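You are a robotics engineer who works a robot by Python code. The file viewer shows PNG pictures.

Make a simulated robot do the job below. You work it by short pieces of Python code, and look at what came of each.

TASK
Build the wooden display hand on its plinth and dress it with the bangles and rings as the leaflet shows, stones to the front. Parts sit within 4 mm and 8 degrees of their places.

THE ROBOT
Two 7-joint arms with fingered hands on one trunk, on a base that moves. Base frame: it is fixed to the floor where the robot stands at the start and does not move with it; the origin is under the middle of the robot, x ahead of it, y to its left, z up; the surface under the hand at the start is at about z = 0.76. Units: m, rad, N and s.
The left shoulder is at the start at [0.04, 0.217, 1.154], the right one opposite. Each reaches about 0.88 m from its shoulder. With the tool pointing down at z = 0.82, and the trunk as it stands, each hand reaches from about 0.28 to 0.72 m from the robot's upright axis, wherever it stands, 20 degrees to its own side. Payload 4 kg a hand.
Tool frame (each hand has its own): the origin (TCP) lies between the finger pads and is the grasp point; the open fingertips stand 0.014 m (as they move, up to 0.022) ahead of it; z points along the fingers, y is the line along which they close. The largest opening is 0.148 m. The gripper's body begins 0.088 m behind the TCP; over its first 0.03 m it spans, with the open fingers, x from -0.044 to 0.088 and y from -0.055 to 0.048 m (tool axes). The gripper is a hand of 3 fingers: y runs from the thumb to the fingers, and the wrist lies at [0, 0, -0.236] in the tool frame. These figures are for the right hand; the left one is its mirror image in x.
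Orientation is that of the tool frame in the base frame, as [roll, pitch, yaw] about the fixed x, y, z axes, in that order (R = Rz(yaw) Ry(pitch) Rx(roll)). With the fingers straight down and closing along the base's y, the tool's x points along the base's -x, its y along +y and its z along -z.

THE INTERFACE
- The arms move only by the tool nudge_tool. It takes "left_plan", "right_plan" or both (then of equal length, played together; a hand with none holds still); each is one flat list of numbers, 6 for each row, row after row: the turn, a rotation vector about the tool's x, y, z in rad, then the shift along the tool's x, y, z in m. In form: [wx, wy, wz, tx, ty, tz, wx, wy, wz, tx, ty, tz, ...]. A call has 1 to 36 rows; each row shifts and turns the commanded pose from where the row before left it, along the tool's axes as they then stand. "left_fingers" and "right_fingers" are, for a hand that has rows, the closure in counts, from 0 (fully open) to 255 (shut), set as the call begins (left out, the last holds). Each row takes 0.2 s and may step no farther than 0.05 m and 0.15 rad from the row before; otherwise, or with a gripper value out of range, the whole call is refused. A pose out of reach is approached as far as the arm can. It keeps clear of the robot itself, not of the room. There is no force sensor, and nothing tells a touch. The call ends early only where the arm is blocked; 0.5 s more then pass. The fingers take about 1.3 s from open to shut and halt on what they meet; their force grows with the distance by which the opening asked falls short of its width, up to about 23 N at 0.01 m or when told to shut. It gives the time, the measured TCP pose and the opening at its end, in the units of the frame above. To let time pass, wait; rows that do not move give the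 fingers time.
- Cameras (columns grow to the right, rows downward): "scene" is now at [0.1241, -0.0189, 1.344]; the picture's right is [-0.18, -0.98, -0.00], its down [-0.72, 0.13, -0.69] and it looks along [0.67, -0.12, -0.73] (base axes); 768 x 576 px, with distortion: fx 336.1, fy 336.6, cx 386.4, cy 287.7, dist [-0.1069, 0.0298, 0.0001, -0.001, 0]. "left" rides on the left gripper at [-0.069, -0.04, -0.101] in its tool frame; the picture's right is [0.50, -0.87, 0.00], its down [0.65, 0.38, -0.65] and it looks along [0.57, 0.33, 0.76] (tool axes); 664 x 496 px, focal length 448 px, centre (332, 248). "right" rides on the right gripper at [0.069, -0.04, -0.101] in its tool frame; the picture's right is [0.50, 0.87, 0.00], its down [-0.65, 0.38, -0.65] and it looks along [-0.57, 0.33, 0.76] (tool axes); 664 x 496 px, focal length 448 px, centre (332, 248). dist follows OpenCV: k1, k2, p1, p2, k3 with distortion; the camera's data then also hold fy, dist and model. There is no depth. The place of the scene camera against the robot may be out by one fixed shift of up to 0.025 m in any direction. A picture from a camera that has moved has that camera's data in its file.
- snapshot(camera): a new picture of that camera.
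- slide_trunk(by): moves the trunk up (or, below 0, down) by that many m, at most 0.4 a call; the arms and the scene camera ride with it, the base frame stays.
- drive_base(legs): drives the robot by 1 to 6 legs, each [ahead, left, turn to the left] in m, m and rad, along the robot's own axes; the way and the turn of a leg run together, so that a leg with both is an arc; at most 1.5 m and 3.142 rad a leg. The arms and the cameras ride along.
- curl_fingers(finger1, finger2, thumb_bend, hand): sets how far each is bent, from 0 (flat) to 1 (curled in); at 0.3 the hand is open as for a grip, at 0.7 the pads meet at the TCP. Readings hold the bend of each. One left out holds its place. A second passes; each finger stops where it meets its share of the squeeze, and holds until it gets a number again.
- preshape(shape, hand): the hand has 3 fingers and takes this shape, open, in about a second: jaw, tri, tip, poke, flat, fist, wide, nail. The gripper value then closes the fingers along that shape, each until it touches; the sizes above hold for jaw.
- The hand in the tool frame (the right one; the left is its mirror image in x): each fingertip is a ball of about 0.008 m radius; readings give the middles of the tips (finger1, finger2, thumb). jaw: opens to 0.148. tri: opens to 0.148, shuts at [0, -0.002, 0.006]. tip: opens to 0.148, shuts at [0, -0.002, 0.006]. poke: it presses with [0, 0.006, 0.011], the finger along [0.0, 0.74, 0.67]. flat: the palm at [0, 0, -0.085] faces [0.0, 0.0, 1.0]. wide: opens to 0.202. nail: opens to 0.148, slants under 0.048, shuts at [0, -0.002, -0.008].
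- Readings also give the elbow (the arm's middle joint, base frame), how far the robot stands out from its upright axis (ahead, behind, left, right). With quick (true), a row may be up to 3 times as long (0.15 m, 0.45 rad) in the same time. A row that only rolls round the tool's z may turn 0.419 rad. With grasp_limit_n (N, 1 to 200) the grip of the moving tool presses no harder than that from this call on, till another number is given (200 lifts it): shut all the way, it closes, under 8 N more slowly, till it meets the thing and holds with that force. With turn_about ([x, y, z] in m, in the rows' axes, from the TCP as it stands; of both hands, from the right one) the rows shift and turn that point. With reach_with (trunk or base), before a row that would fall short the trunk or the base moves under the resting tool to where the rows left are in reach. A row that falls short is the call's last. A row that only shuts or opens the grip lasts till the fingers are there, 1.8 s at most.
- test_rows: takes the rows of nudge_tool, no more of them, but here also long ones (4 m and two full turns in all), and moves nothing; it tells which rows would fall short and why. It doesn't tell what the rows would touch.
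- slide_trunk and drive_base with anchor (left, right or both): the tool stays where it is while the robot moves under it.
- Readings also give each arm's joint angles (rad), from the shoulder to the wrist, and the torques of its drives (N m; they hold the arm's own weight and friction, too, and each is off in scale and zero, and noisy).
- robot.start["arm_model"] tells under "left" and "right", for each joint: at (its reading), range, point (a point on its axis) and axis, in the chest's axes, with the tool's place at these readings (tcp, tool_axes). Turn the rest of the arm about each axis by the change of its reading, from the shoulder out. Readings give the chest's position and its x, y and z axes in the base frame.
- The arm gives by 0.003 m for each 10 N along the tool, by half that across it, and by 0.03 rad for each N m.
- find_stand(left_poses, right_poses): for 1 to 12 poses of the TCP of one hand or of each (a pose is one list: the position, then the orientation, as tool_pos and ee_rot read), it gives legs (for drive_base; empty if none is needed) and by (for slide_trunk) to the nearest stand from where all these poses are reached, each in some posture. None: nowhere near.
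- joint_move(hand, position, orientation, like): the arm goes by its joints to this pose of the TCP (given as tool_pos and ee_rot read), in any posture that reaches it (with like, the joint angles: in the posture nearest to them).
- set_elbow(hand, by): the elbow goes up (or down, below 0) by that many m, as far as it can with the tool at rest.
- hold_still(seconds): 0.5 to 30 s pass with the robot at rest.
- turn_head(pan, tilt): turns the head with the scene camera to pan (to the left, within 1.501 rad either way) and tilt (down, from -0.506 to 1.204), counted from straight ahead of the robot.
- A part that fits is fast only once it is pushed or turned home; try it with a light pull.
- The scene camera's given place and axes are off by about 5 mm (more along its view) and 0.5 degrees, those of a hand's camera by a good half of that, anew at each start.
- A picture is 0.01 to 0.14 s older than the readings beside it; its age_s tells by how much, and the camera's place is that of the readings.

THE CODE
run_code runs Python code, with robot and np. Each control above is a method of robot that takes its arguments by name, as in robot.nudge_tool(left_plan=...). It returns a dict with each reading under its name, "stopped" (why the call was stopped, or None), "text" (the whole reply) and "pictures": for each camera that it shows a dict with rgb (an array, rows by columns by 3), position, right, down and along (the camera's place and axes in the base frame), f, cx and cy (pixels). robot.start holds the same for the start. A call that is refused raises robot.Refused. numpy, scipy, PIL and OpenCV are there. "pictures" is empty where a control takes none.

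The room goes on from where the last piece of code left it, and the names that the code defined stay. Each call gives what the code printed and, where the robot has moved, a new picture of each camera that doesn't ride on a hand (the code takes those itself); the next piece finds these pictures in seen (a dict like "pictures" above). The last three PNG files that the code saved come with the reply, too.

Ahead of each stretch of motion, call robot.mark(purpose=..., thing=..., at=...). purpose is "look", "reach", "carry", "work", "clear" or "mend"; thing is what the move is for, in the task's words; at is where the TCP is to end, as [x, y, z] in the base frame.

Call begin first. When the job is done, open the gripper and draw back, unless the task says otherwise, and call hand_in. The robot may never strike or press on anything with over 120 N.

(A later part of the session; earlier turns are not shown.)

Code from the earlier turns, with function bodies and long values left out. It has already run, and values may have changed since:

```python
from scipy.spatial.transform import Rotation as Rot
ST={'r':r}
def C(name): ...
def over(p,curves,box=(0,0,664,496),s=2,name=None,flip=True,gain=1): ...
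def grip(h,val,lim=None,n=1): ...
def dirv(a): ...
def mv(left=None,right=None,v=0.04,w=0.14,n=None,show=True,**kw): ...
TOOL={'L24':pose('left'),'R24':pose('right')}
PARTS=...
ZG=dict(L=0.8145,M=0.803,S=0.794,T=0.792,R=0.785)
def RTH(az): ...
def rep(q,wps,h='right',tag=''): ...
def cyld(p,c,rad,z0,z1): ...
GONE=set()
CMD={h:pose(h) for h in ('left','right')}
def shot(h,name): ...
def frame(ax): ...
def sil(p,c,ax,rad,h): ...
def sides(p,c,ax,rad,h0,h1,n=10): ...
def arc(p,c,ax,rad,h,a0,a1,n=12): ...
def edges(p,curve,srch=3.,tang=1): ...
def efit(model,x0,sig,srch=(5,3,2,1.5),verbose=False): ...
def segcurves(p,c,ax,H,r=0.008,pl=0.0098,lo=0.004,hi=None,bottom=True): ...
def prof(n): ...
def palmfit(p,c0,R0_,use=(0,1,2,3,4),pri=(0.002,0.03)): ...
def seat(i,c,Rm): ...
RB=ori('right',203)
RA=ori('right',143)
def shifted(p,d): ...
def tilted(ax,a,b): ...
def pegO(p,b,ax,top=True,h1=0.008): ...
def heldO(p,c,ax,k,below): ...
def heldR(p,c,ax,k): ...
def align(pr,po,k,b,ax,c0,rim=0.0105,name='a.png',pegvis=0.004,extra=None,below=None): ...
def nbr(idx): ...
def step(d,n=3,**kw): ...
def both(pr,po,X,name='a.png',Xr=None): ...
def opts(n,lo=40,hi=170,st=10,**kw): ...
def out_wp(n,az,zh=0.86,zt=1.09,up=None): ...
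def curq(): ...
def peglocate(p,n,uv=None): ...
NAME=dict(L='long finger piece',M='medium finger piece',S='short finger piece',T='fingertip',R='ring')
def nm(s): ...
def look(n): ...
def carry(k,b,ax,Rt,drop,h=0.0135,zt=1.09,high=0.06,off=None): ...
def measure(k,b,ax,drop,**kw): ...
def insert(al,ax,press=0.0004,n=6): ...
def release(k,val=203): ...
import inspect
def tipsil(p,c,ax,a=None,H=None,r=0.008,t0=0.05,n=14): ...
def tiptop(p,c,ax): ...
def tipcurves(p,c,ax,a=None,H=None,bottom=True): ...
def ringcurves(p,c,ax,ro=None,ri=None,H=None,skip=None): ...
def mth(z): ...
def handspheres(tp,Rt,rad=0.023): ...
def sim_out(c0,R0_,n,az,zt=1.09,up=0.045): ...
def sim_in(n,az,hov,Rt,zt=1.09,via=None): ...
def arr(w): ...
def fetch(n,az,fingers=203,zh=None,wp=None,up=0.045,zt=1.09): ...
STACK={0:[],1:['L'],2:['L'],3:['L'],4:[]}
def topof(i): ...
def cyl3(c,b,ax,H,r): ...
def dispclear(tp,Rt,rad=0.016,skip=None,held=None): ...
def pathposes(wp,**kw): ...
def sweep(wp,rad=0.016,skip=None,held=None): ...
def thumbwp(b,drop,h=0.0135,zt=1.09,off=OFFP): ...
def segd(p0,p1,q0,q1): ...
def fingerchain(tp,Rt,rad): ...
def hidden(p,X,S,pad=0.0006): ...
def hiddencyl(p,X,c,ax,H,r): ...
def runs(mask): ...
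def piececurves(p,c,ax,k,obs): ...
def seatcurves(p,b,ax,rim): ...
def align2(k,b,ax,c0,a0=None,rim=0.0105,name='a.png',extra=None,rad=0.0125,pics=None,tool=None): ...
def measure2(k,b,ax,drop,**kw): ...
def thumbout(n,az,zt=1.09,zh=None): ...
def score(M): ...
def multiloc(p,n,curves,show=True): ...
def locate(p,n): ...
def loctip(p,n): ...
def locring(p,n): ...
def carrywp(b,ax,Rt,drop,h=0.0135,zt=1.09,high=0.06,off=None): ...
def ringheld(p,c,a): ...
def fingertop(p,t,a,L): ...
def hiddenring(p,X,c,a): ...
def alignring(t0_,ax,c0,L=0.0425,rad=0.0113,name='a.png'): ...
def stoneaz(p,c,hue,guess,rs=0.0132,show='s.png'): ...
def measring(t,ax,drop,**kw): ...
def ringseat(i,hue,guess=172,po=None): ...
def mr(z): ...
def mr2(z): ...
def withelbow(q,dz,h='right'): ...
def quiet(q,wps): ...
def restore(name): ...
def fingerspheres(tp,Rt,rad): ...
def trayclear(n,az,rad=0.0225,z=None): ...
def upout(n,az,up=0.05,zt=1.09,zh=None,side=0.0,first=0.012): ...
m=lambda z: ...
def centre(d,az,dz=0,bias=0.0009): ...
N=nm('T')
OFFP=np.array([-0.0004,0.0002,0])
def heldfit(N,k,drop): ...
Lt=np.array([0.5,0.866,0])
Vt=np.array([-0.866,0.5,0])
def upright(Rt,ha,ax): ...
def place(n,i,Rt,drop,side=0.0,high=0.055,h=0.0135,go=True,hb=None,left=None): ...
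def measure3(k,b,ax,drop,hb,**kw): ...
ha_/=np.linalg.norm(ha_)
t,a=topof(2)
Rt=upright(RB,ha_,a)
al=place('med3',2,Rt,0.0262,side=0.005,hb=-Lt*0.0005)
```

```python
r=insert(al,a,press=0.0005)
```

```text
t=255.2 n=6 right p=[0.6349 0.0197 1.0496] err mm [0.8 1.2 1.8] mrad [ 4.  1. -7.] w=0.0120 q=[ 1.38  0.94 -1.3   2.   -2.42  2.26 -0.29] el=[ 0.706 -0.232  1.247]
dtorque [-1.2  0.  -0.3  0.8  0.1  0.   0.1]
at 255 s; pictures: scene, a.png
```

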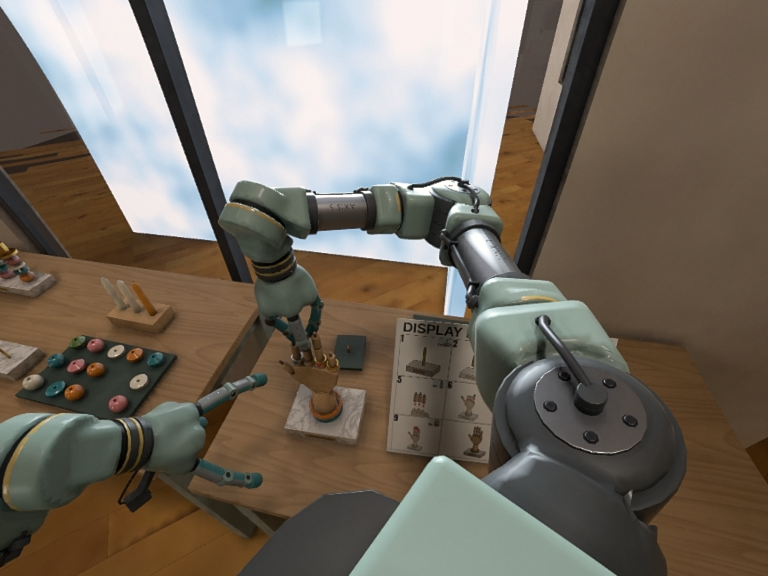

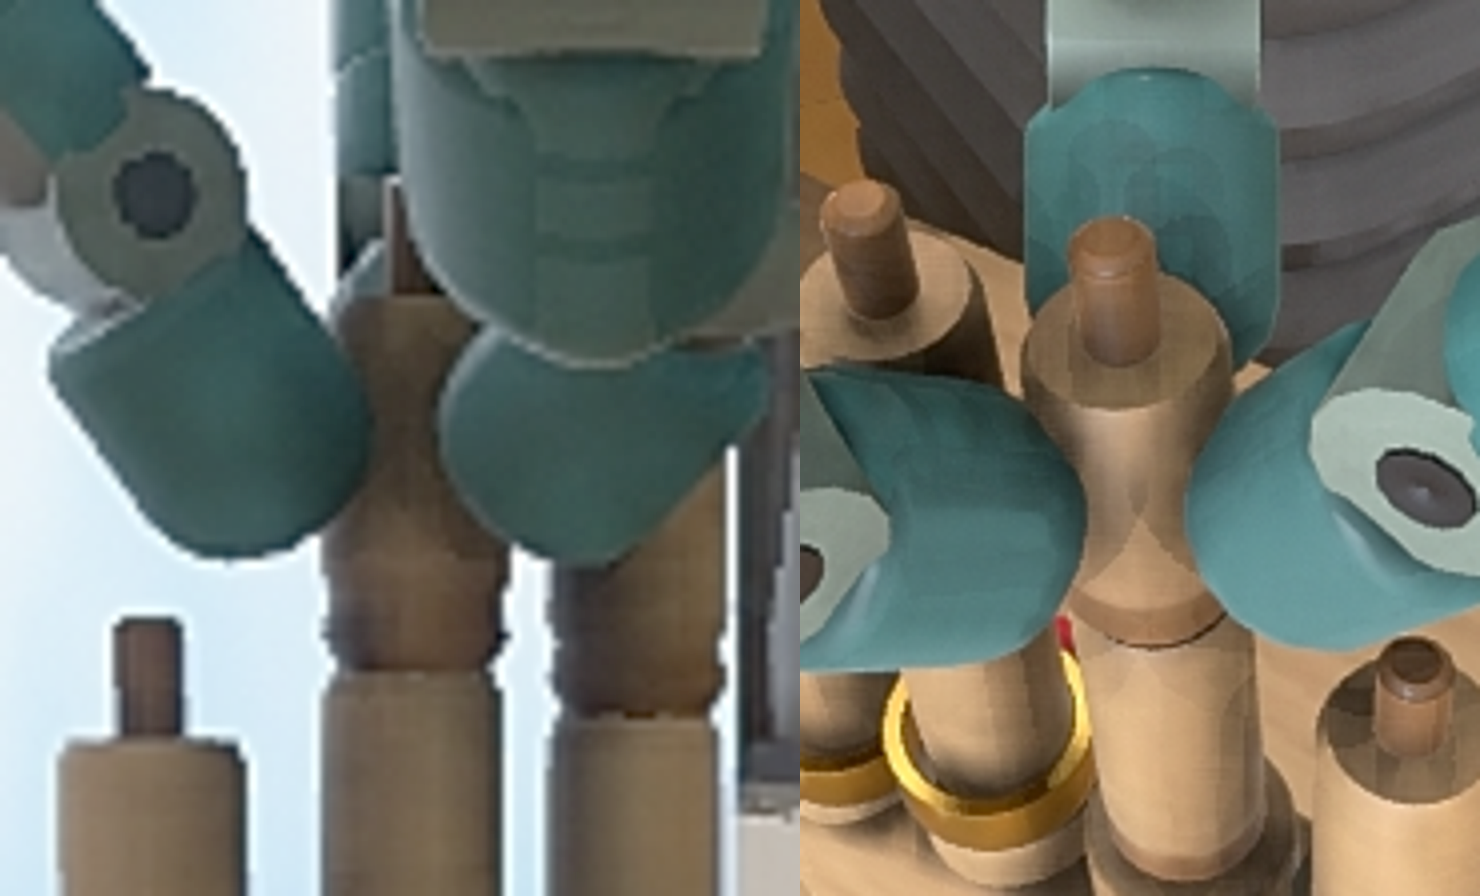

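```python
r=release('M',205);STACK[2].append('M')
pr=shot('right',nm('H'));po=shot('left',nm('O'));both(pr,po,t+a*0.018)
opts('med1',120,175,5);opts('short',150,185,5)
for n,az,i,Rp in (('med1',132,3,RB),('med1',162,3,RB),('short',165,0,RA)):
    wp=upout(n,az,up=0.045,side=0.004);q=rep(curq(),wp,tag=n+str(az));tt,aa=topof(i)
    q=rep(q,arr(sim_in(n,az,tt+aa*0.025,Rp)),tag='   place')
    n2,az2=('short',165) if n=='med1' else ('med1',132)
    q=rep(q,arr(sim_out(tt+aa*0.025,Rp,n2,az2)),tag='   then '+n2)
```

```text
t 256.4 None right p [0.6351, 0.0187, 1.0475] w 0.0292 [[0.0188, 0.011, 0.005], [-0.0199, 0.011, 0.0064], [-0.0007, -0.0224, 0.0061]]
med1 [(120, 0.3, 'tipD'), (125, 2.4, 'tipD'), (130, 4.7, 'tipD'), (135, 3.7, 'tipC'), (140, 2.8, 'tipC'), (145, 2.4, 'tipC'), (150, 2.6, 'tipC'), (155, 3.4, 'tipC'), (160, 4.6, 'tipC'), (165, 4.6, 'tipE'), (170, 3.5, 'tipE')]
short [(150, 2.4, 'peg'), (155, 3.2, 'peg'), (160, 4.0, 'peg'), (165, 4.8, 'peg'), (170, 4.7, 'peg'), (175, 3.9, 'peg'), (180, 3.0, 'peg')]
med1132 q [ 1.32  1.49 -2.3   1.24 -1.35  0.76  0.07] el [ 0.657 -0.437  1.251] leaf 0.127 marg [1.44 0.73 0.26 0.49 0.44 0.5  2.6 ] err 0.0000
   place q [ 1.39  0.93 -1.33  1.95 -2.35  2.1  -0.24] el [ 0.706 -0.23   1.246] leaf 0.127 marg [1.44 0.73 0.26 0.47 0.51 0.64 2.72] err 0.0000
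   then short q [ 1.03  1.34 -2.39  0.71 -0.55  0.9  -1.27] el [ 0.668 -0.404  1.211] leaf 0.138 marg [1.4  0.74 0.11 0.49 0.51 0.65 1.73] err 0.0000
med1162 q [ 1.34  1.49 -2.33  1.24 -1.34  0.76 -0.46] el [ 0.658 -0.436  1.251] leaf 0.127 marg [1.44 0.73 0.24 0.48 0.44 0.51 2.29] err 0.0000
   place q [ 1.39  0.93 -1.34  1.95 -2.35  2.09 -0.23] el [ 0.706 -0.23   1.247] leaf 0.127 marg [1.43 0.73 0.24 0.47 0.51 0.65 2.26] err 0.0000
   then short q [ 1.03  1.34 -2.4   0.71 -0.55  0.9  -1.27] el [ 0.668 -0.403  1.211] leaf 0.138 marg [1.39 0.74 0.1  0.49 0.51 0.65 1.73] err 0.0000
short165 q [ 1.03  1.34 -2.39  0.71 -0.56  0.9  -1.27] el [ 0.668 -0.404  1.211] leaf 0.138 marg [1.4  0.74 0.12 0.49 0.44 0.51 1.74] err 0.0000
   place q [ 1.43  1.12 -1.49  2.15 -2.26  1.91  0.94] el [ 0.705 -0.295  1.259] leaf 0.138 marg [1.31 0.73 0.1  0.35 0.58 0.74 1.74] err 0.0000
   then med1 q [ 1.52  1.47 -2.55  1.24 -1.28  0.72  0.05] el [ 0.661 -0.431  1.255] leaf 0.128 marg [1.26 0.73 0.02 0.36 0.57 0.73 2.07] err 0.0000
at 256 s; pictures: scene, a.png
```

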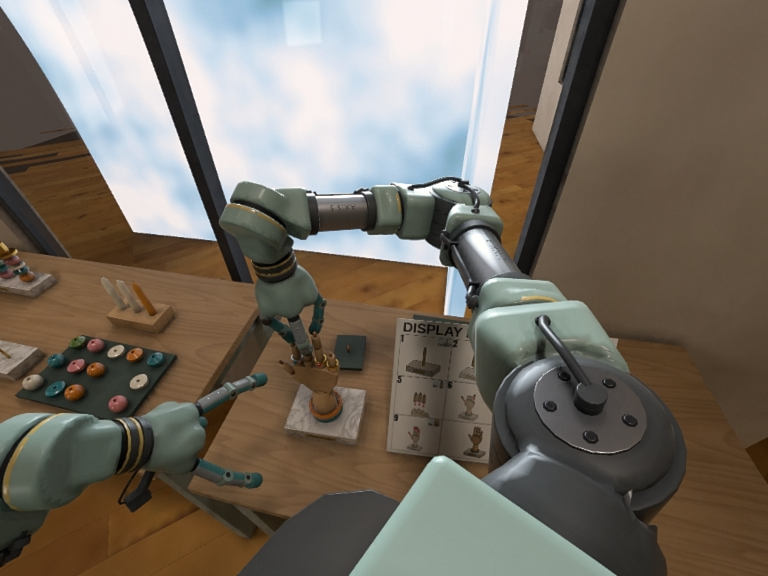

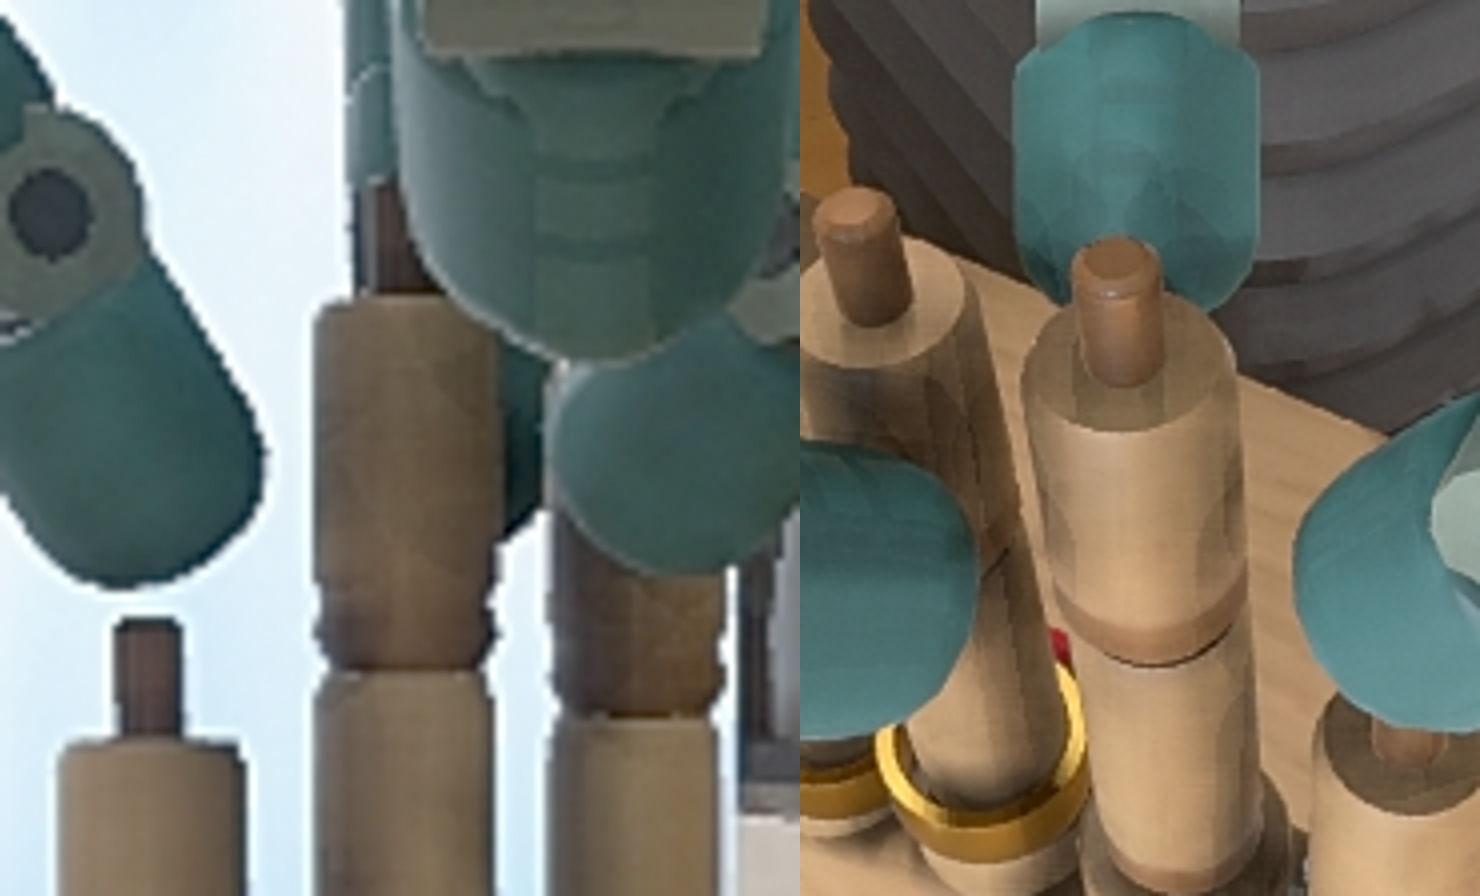

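```python
wp=upout('med1',131,up=0.047,side=0.004);sweep(wp,rad=0.022,skip=2)
d,tp=fetch('med1',131,fingers=205,wp=wp)
```

```text
rows 23 display (0.0054, 1) left 0.060
pred q [ 1.33  1.49 -2.31  1.25 -1.36  0.76  0.09] el [ 0.657 -0.437  1.251] leaf 0.126 marg [1.44 0.73 0.26 0.49 0.44 0.5  2.6 ] err 0.0000
t=261.7 n=23 right p=[ 0.827  -0.3804  0.8023] err mm [-1.  -1.5  0.3] mrad [-4. -1.  5.] w=0.0299 q=[ 1.27  1.55 -2.18  1.31 -1.48  0.82  0.14] el=[ 0.648 -0.451  1.249]
med1 [ 0.8285 -0.3794  0.0001] res 0.37 score 0.89
T105 part minus grip mm [1.6 0.4] tcp z 0.8022
at 262 s; pictures: scene, r.png
```

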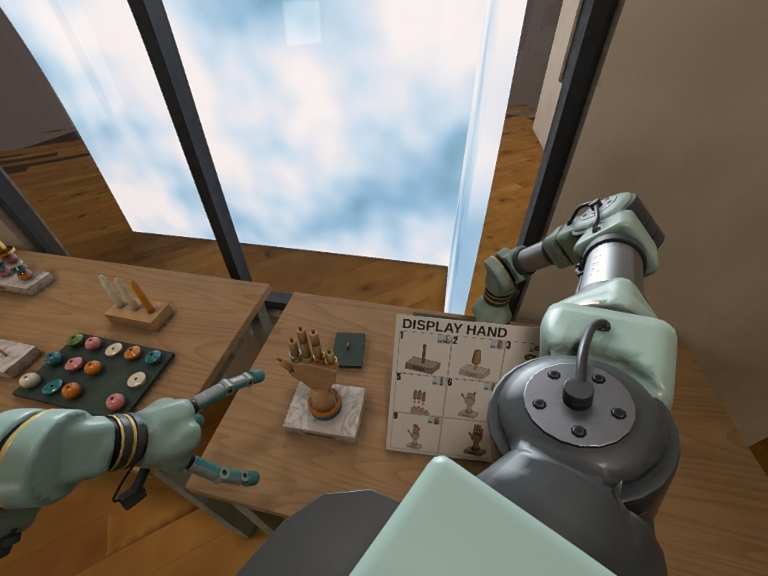

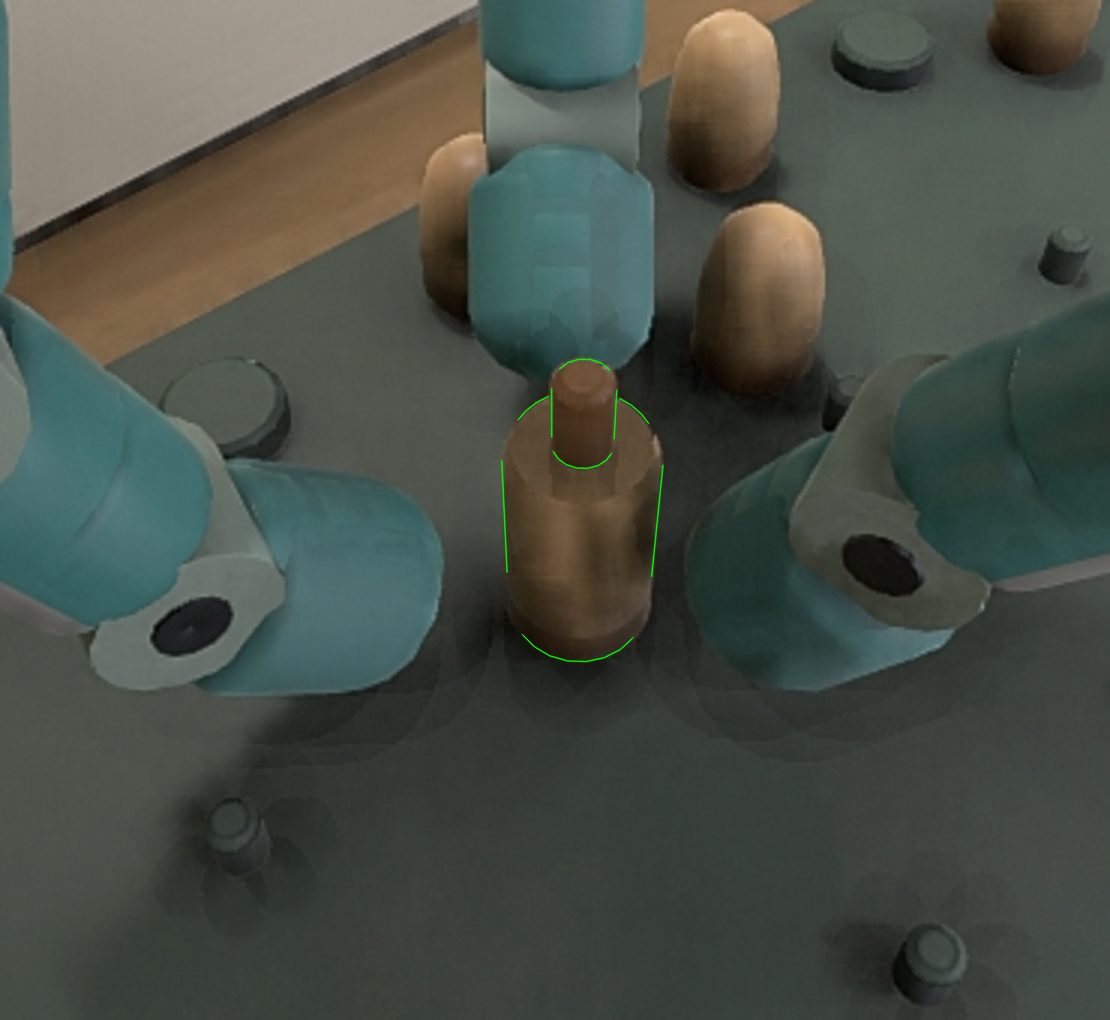

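```python
def centre(d,az,dz=0,bias=0.0009,lb=0.0006):
    e=np.array([d[0],d[1],0])-dirv(az)*bias+dirv(az-90)*lb;print('correction',np.round(e*1000,1));return step(e+[0,0,dz],n=1)
r=centre(d,131,-0.0005)
r=grip('right',255,10);N=nm('T');shot('right',N);hb,ha=heldfit(N,'M',0.029)
```

```text
correction [2.7 0.2 0. ]
t=262.3 n=1 right p=[ 0.8313 -0.379   0.8023] err mm [ 0.6 -0.3  0.8] mrad [-4. -1.  3.] w=0.0299 q=[ 1.27  1.54 -2.17  1.29 -1.46  0.82  0.12] el=[ 0.652 -0.448  1.245]
t 263.9 None right p [0.8311, -0.379, 0.8022] w 0.013 [[0.0135, 0.0079, 0.0047], [-0.0096, 0.0052, 0.0057], [0.0006, -0.0119, 0.0049]]
held bottom (tool) mm [-0.7  2.3 31.1] tilt across 0.2 along -0.2 score 0.98
at 264 s; pictures: scene, r.png
```

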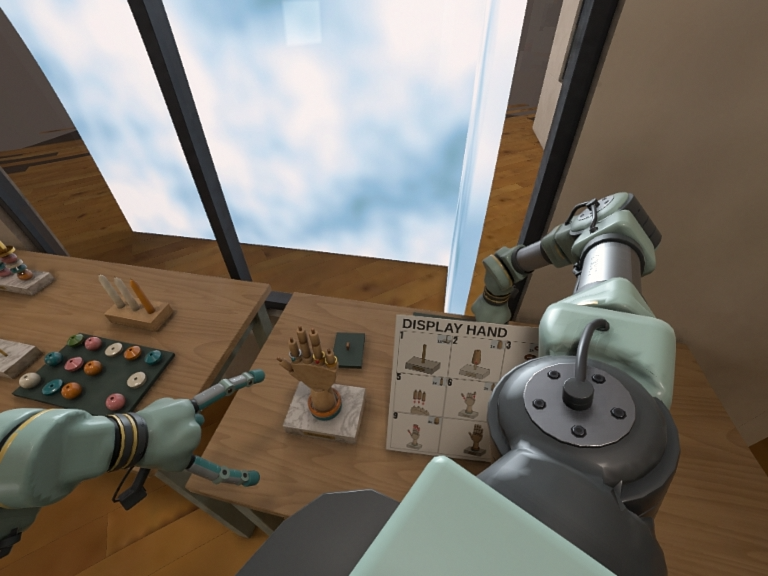

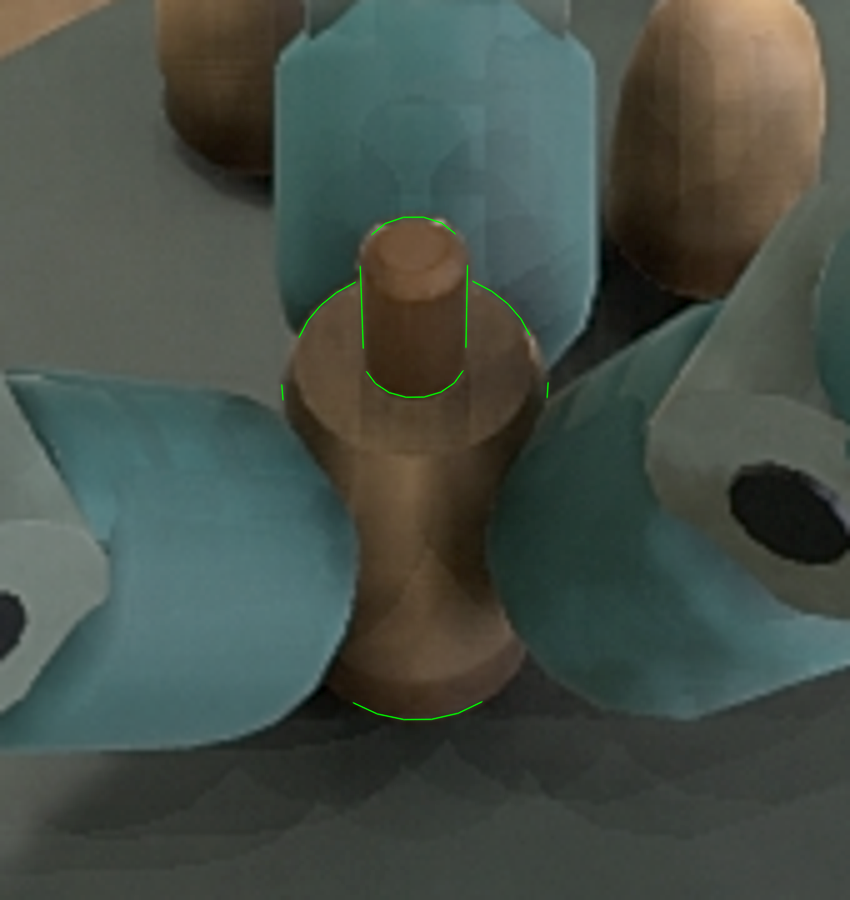

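```python
OFFP=np.array([-0.0007,-0.0004,0])
t,a=topof(3);al=place('med1',3,RB,0.0275,side=0.007,hb=Lt*0.0012)
```

```text
rows 23 display (0.0023, 2) left 0.054
pred q [ 1.37  0.9  -1.21  1.95 -2.43  2.26 -0.32] el [ 0.706 -0.222  1.233] leaf 0.126 marg [1.46 0.73 0.39 0.49 0.43 0.49 2.63] err 0.0000
seated clearance (0.0023, 2) (0.0061, 2)
t=269.6 n=23 right p=[0.637  0.041  1.0597] err mm [-0.1 -0.2  0.4] mrad [ 3.  3. -4.] w=0.0125 q=[ 1.36  0.92 -1.21  1.97 -2.42  2.24 -0.3 ] el=[ 0.706 -0.227  1.238]
offset mm [ 0.67  0.2  -0.  ] bottom over seat 14.2 tilt deg [-0.   0.7  0. ] seat shift [ 0.8  0.2 -0.1] cam [1.4 0.1 1.2] res 0.29
drop 0.0268 cmd offset [-1.3  0.6 -0.7]
at 270 s; pictures: scene, a.png
```

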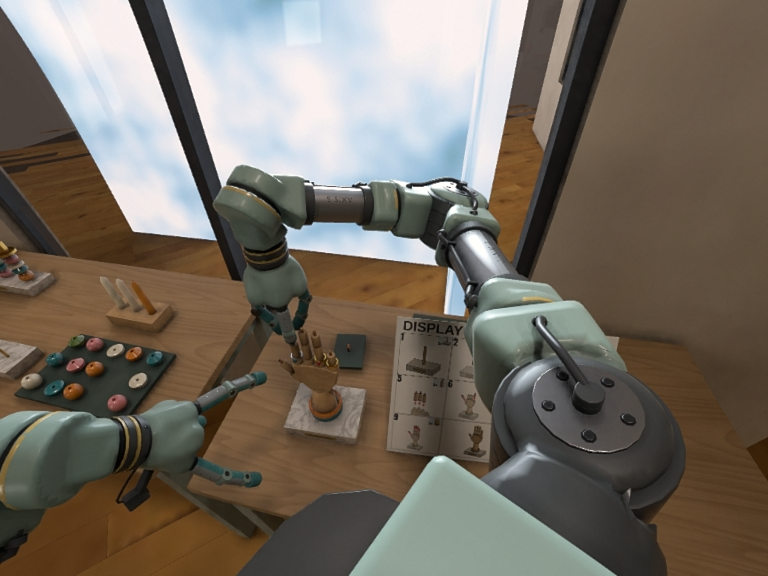

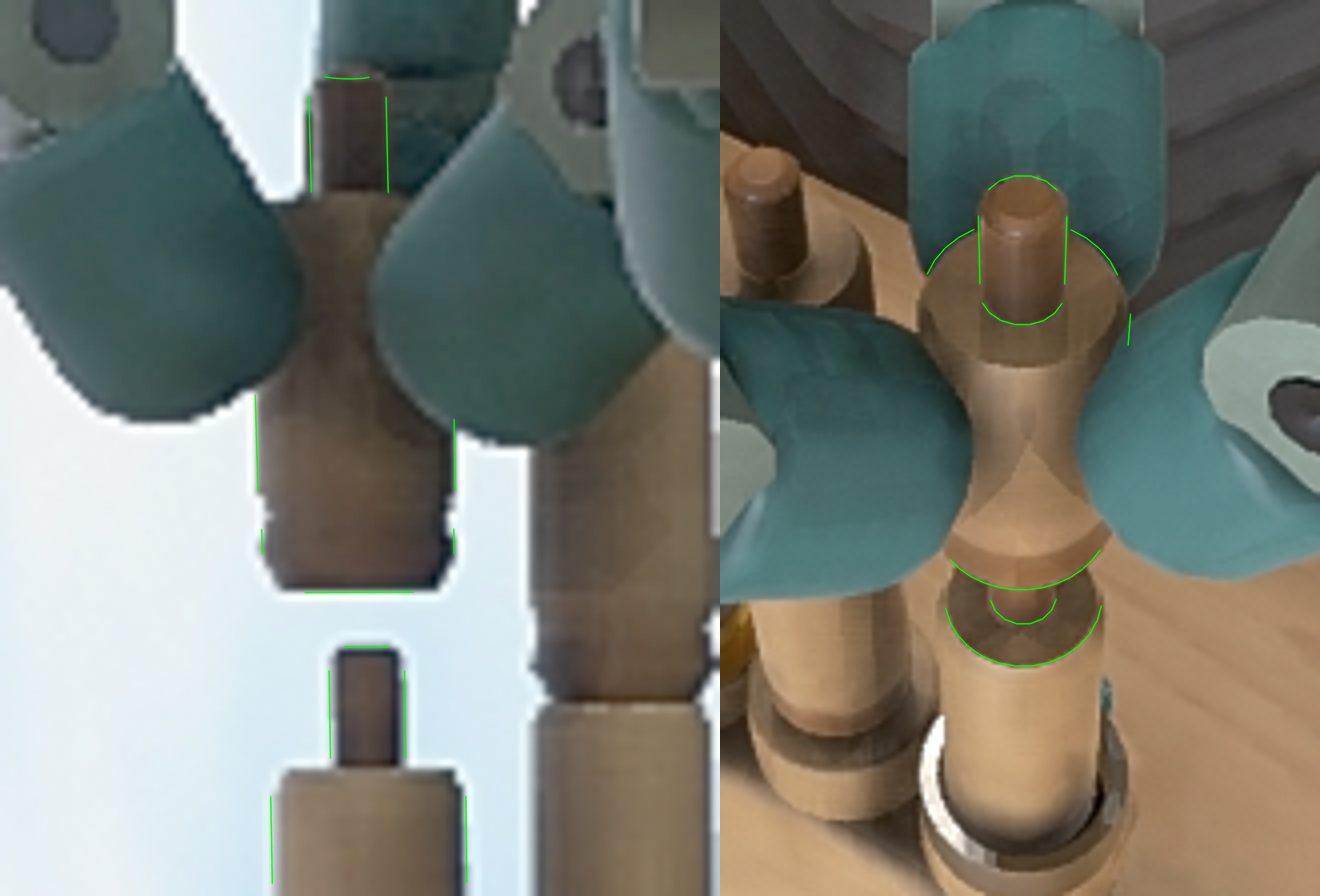

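```python
r=insert(al,a,press=0.0005)
```

```text
t=270.8 n=6 right p=[0.638  0.041  1.0465] err mm [ 1.6 -0.1  1.8] mrad [ 4.  3. -4.] w=0.0126 q=[ 1.31  0.92 -1.19  1.97 -2.45  2.23 -0.3 ] el=[ 0.702 -0.229  1.226]
dtorque [-0.5  0.  -0.6 -0.1 -0.1  0.   0. ]
at 271 s; pictures: scene, a.png
```

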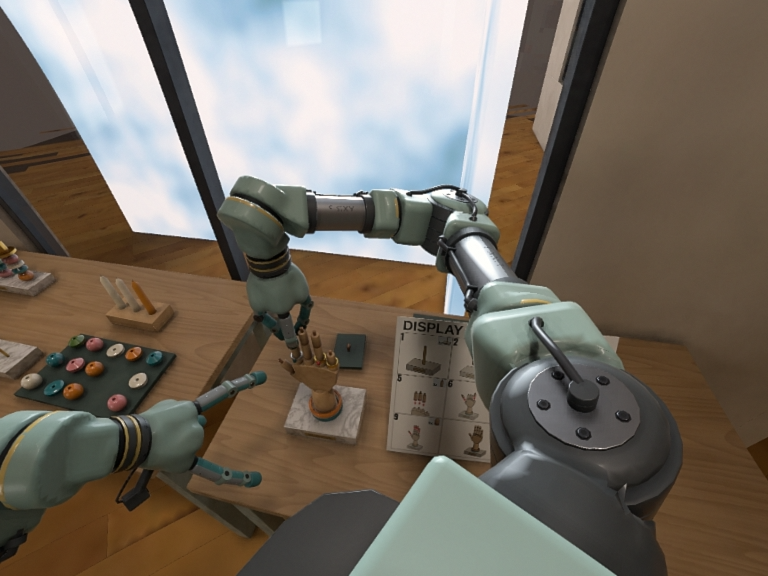

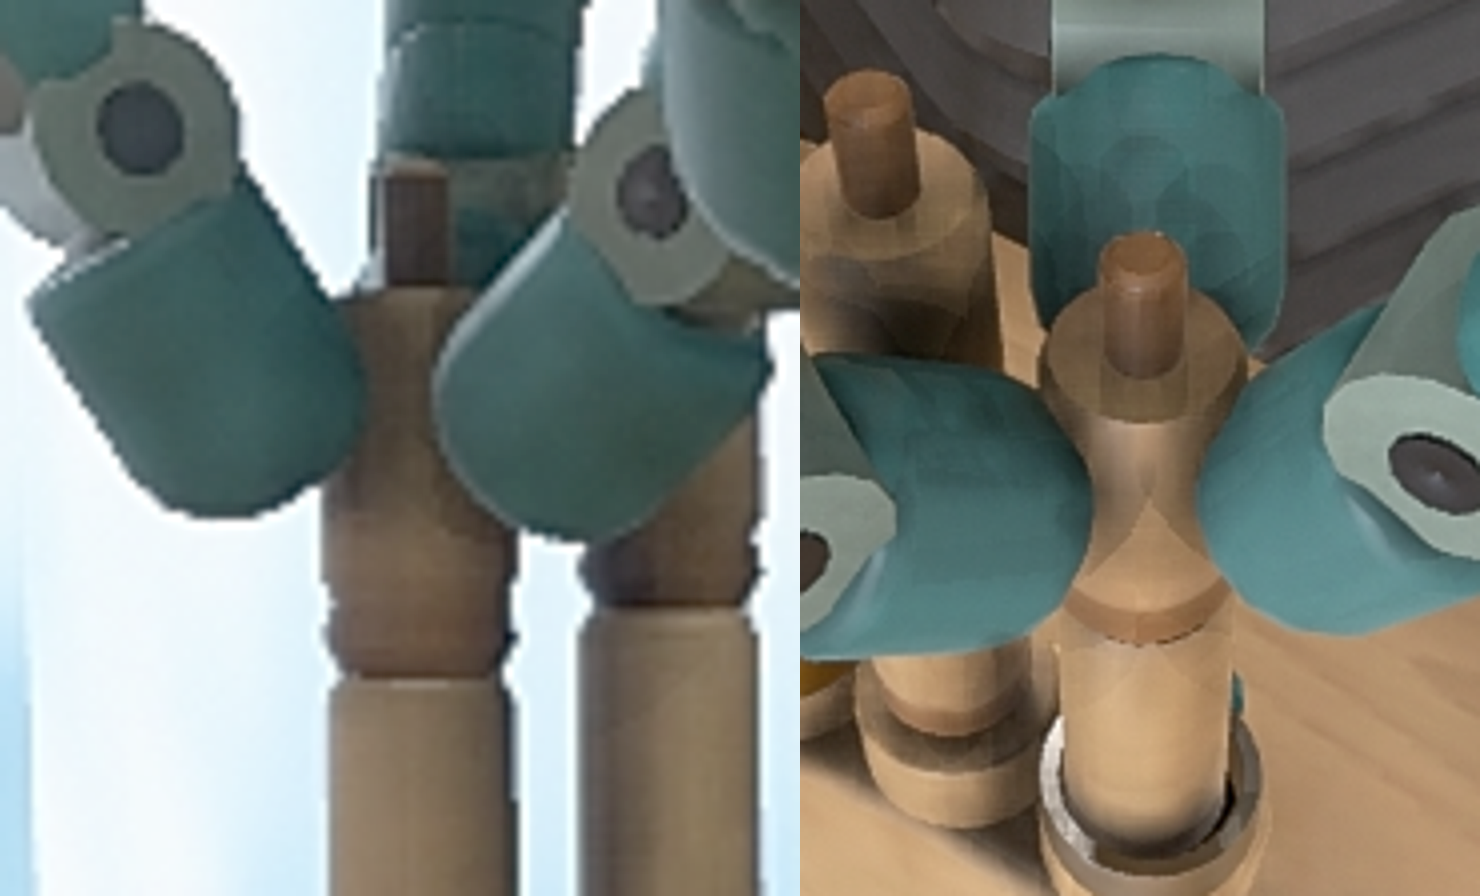

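```python
r=release('M',205);STACK[3].append('M')
pr=shot('right',nm('H'));po=shot('left',nm('O'));both(pr,po,t+a*0.018)
ZG['S']=0.7942;OFFM=np.array([0.0,0.0008,0])
wp=upout('short',166,up=0.05,side=0.005);sweep(wp,rad=0.022,skip=3)
d,tp=fetch('short',166,fingers=205,wp=wp)
```

```text
t 272.1 None right p [0.6362, 0.041, 1.0444] w 0.0286 [[0.0185, 0.0113, 0.0067], [-0.0189, 0.011, 0.0058], [0.0002, -0.0218, 0.0061]]
rows 26 display (0.0053, 2) left 0.047
pred q [ 0.99  1.37 -2.26  0.73 -0.68  0.91 -1.23] el [ 0.665 -0.411  1.209] leaf 0.136 marg [1.5  0.74 0.28 0.51 0.41 0.53 1.77] err 0.0000
t=278.4 n=26 right p=[ 0.8734 -0.4637  0.7944] err mm [0.1 0.5 0.2] mrad [ 1. -1. -0.] w=0.0276 q=[ 0.99  1.4  -2.21  0.78 -0.76  0.89 -1.18] el=[ 0.661 -0.42   1.215]
short [ 0.8717 -0.4645  0.    ] res 0.42 score 1.07
T113 part minus grip mm [-2.  -0.3] tcp z 0.7940
at 278 s; pictures: scene, a.png, r.png
```

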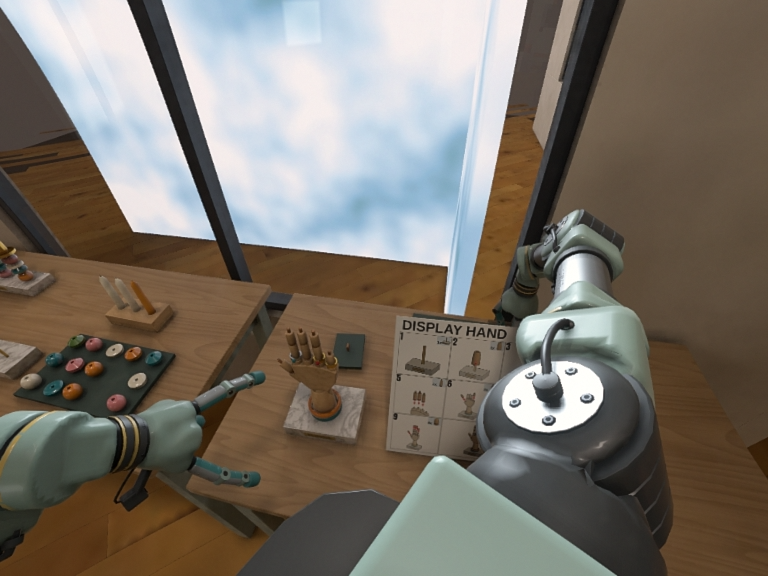

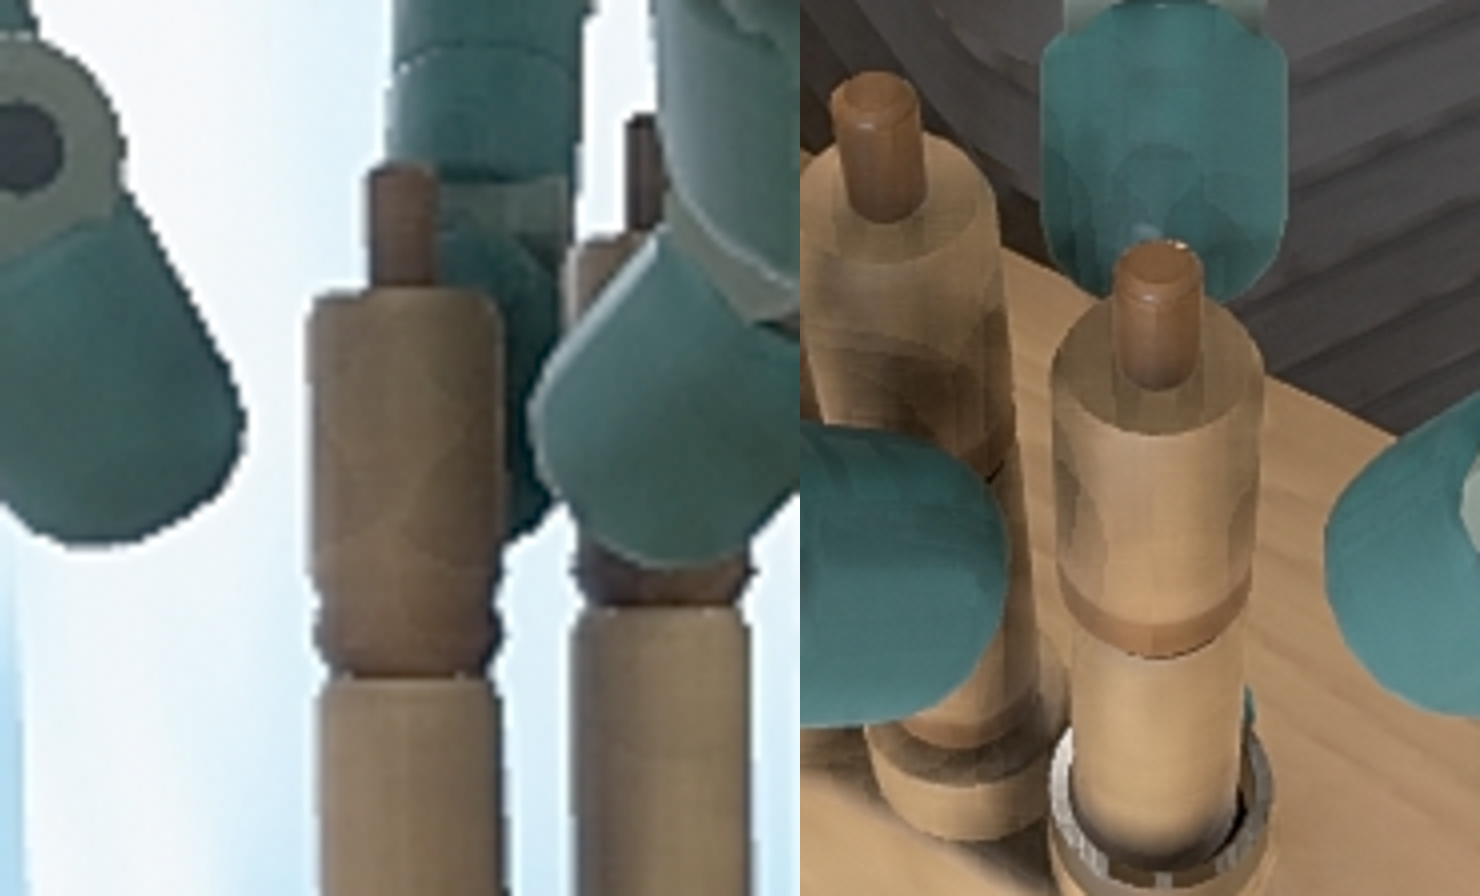

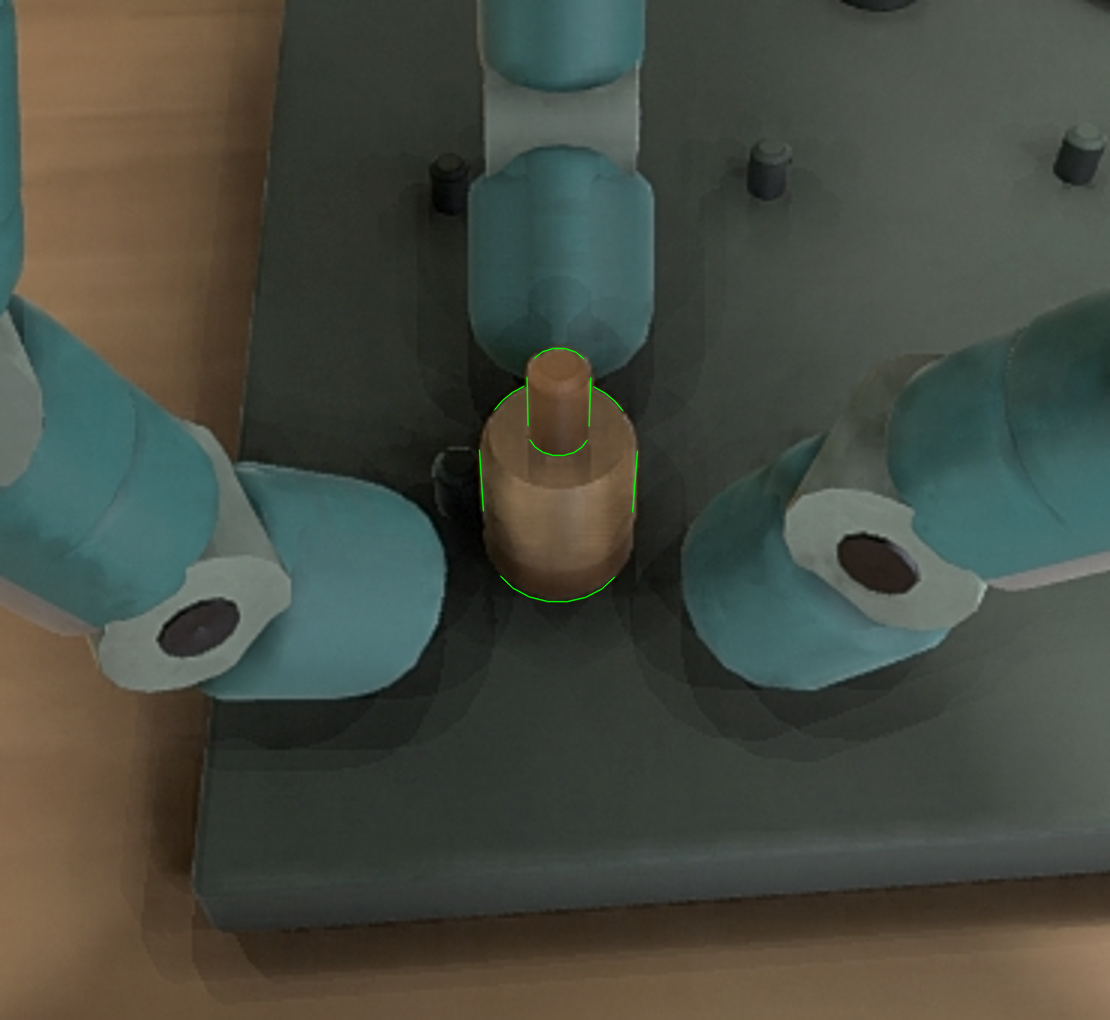

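```python
r=grip('right',255,10);N=nm('T');shot('right',N);hb,ha=heldfit(N,'S',0.0215)
place('short',0,RA,0.0195,side=-0.010,go=False,high=0.065)
```

```text
t 279.7 None right p [0.8736, -0.4637, 0.7943] w 0.0119 [[0.0106, 0.006, 0.0056], [-0.0115, 0.0068, 0.0059], [0.0002, -0.0127, 0.0058]]
held bottom (tool) mm [-2.5  1.3 23.5] tilt across 1.0 along -0.1 score 0.99
rows 24 display (0.0027, 1) left 0.047
pred q [ 1.27  1.09 -1.23  2.15 -2.37  2.11  0.83] el [ 0.704 -0.294  1.229] leaf 0.138 marg [1.53 0.72 0.35 0.33 0.49 0.6  1.82] err 0.0000
seated clearance (0.0017, 1) (0.006, 1)
at 280 s; pictures: scene, r.png
```

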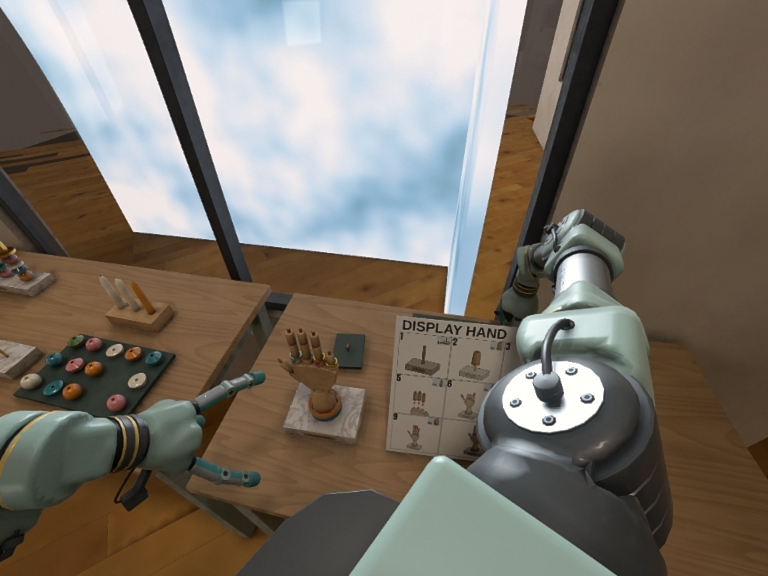

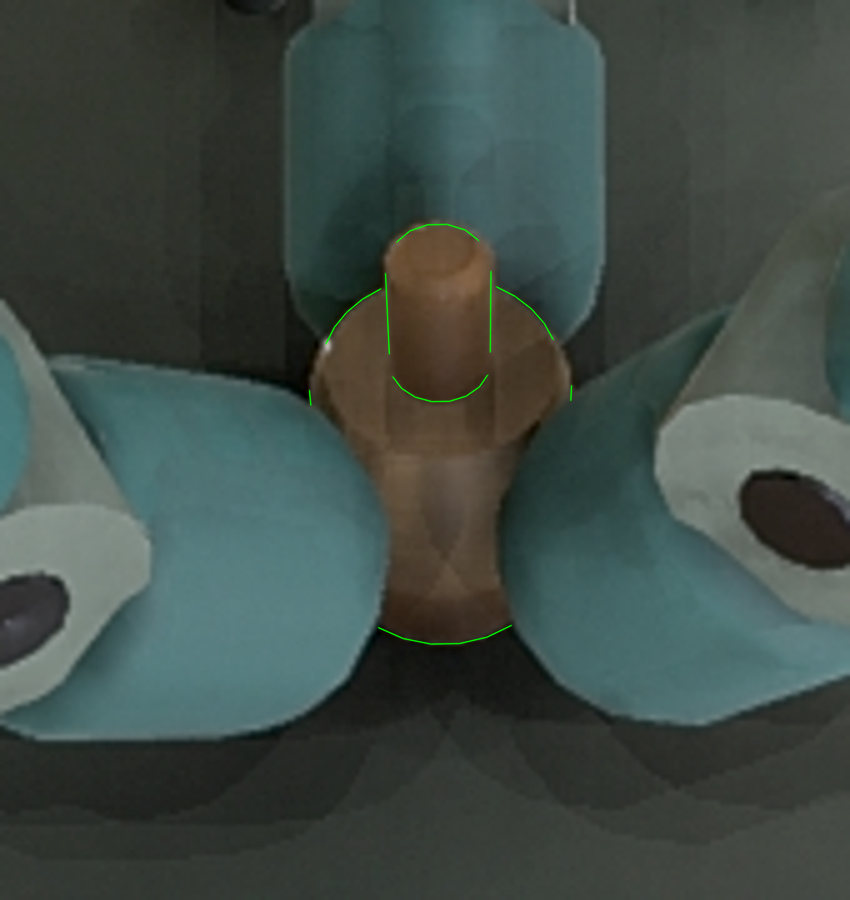

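```python
OFFP=np.array([-0.0005,0.0002,0])
t,a=topof(0);al=place('short',0,RA,0.0198,side=-0.010,high=0.065,hb=Vt*0.0008)
```

```text
rows 24 display (0.0031, 1) left 0.047
pred q [ 1.27  1.09 -1.23  2.15 -2.37  2.12  0.83] el [ 0.704 -0.294  1.229] leaf 0.138 marg [1.53 0.72 0.35 0.34 0.49 0.6  1.82] err 0.0000
seated clearance (0.0017, 1) (0.0058, 1)
t=285.7 n=24 right p=[ 0.6309 -0.0277  1.0312] err mm [ 1.2 -0.4  1.3] mrad [ 2.  0. -1.] w=0.0120 q=[ 1.18  1.09 -1.11  2.17 -2.43  2.19  0.78] el=[ 0.698 -0.295  1.22 ]
offset mm [-2.84  0.89  0.03] bottom over seat 10.5 tilt deg [-1.5 -1.2 -0. ] seat shift [ 1.  -0.3  0.8] cam [-0.4  0.6  1.8] res 0.31
drop 0.0225 cmd offset [ 2.2 -2.2  2.9]
at 286 s; pictures: scene, a.png
```

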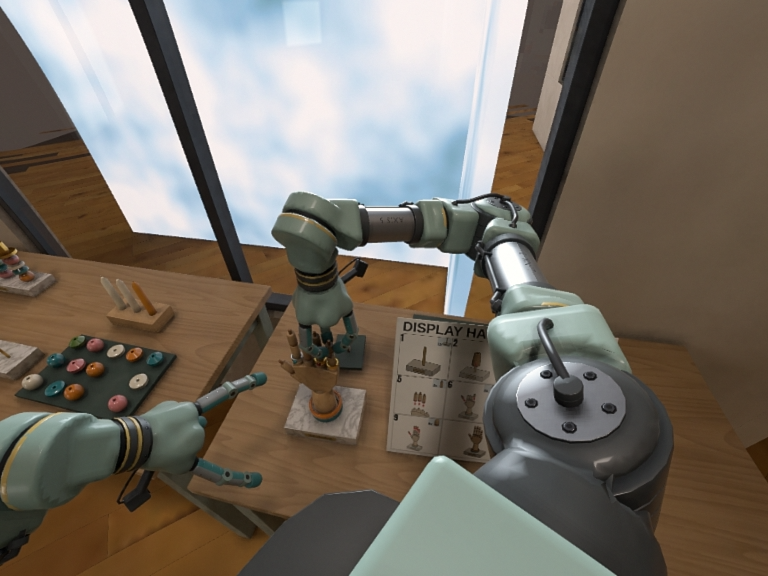

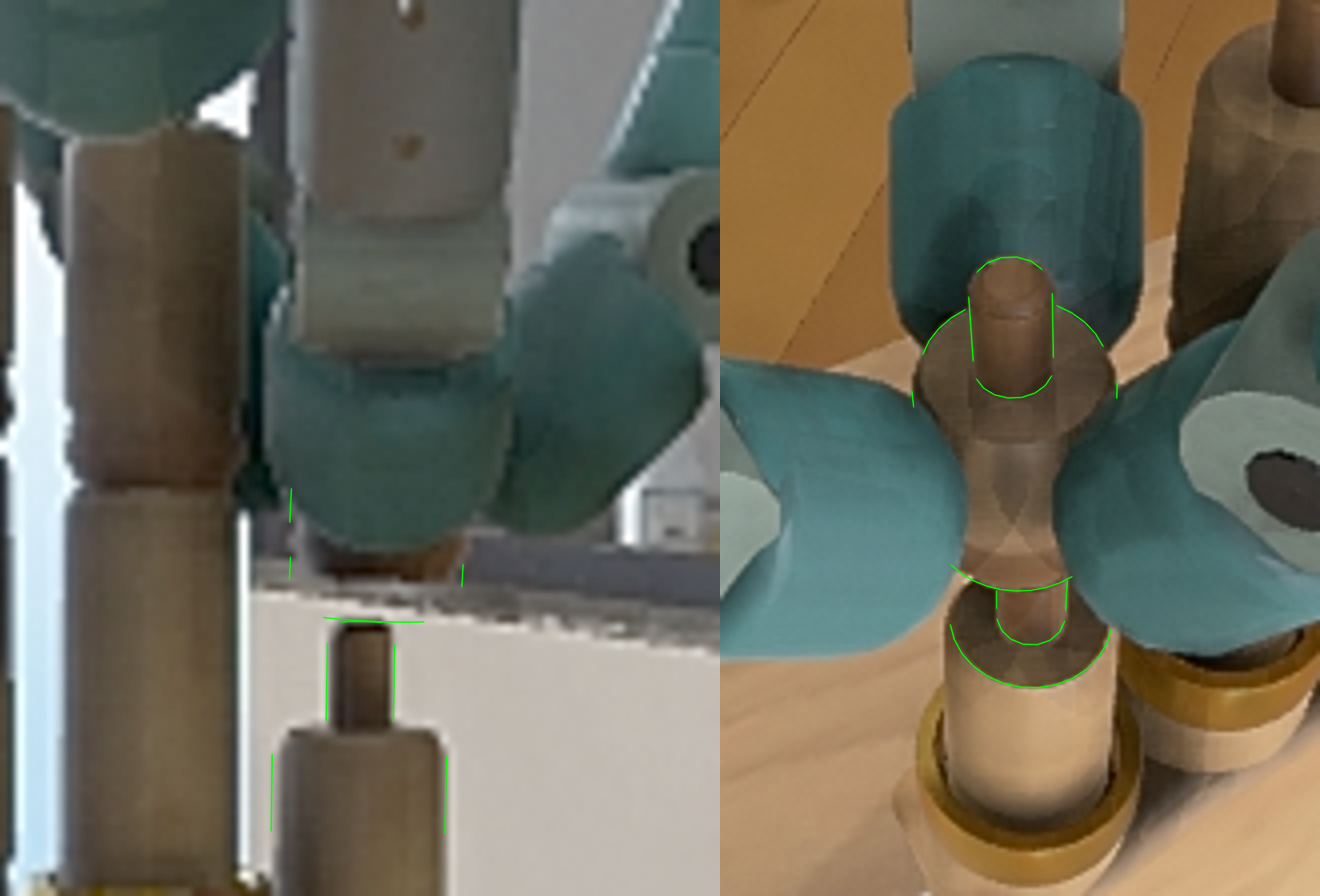

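```python
src=inspect.getsource(align2).replace("pics=None,tool=None)","pics=None,tool=None,srch=(6,4,2.5,1.5,1.5),z0=None,sz=0.003)").replace("srch=(6,4,2.5,1.5,1.5))\n    c=c0","srch=srch)\n    c=c0").replace("z=np.zeros(11);sig=[0.003]*3","z0=np.zeros(11) if z0 is None else z0;z=z0.copy();sig=[0.003,0.003,sz]").replace("efit(m,np.zeros(11),sig","efit(m,z0,sig")
exec(src);tp,Rt_=ST['tool']
z0=np.zeros(11);z0[5:8]=[0.001,-0.0003,0.0005];z0[8:]=[0,0.0006,0.0018]
al=align2('S',t,a,al['b']+a*0.0138+[-0.0008,-0.0013,0],rim=0.0074,srch=(3,2,1.5,1.5),z0=z0,sz=0.0006);print('drop',(al['c']-tp)@Rt_[:,2])
```

```text
offset mm [-1.41 -0.2   0.01] bottom over seat 13.8 tilt deg [-1.1 -1.5 -0. ] seat shift [ 1.  -0.2  0.9] cam [ 0.6 -0.2  4.3] res 0.25
drop 0.01923292991088922
at 286 s; pictures: a.png
```

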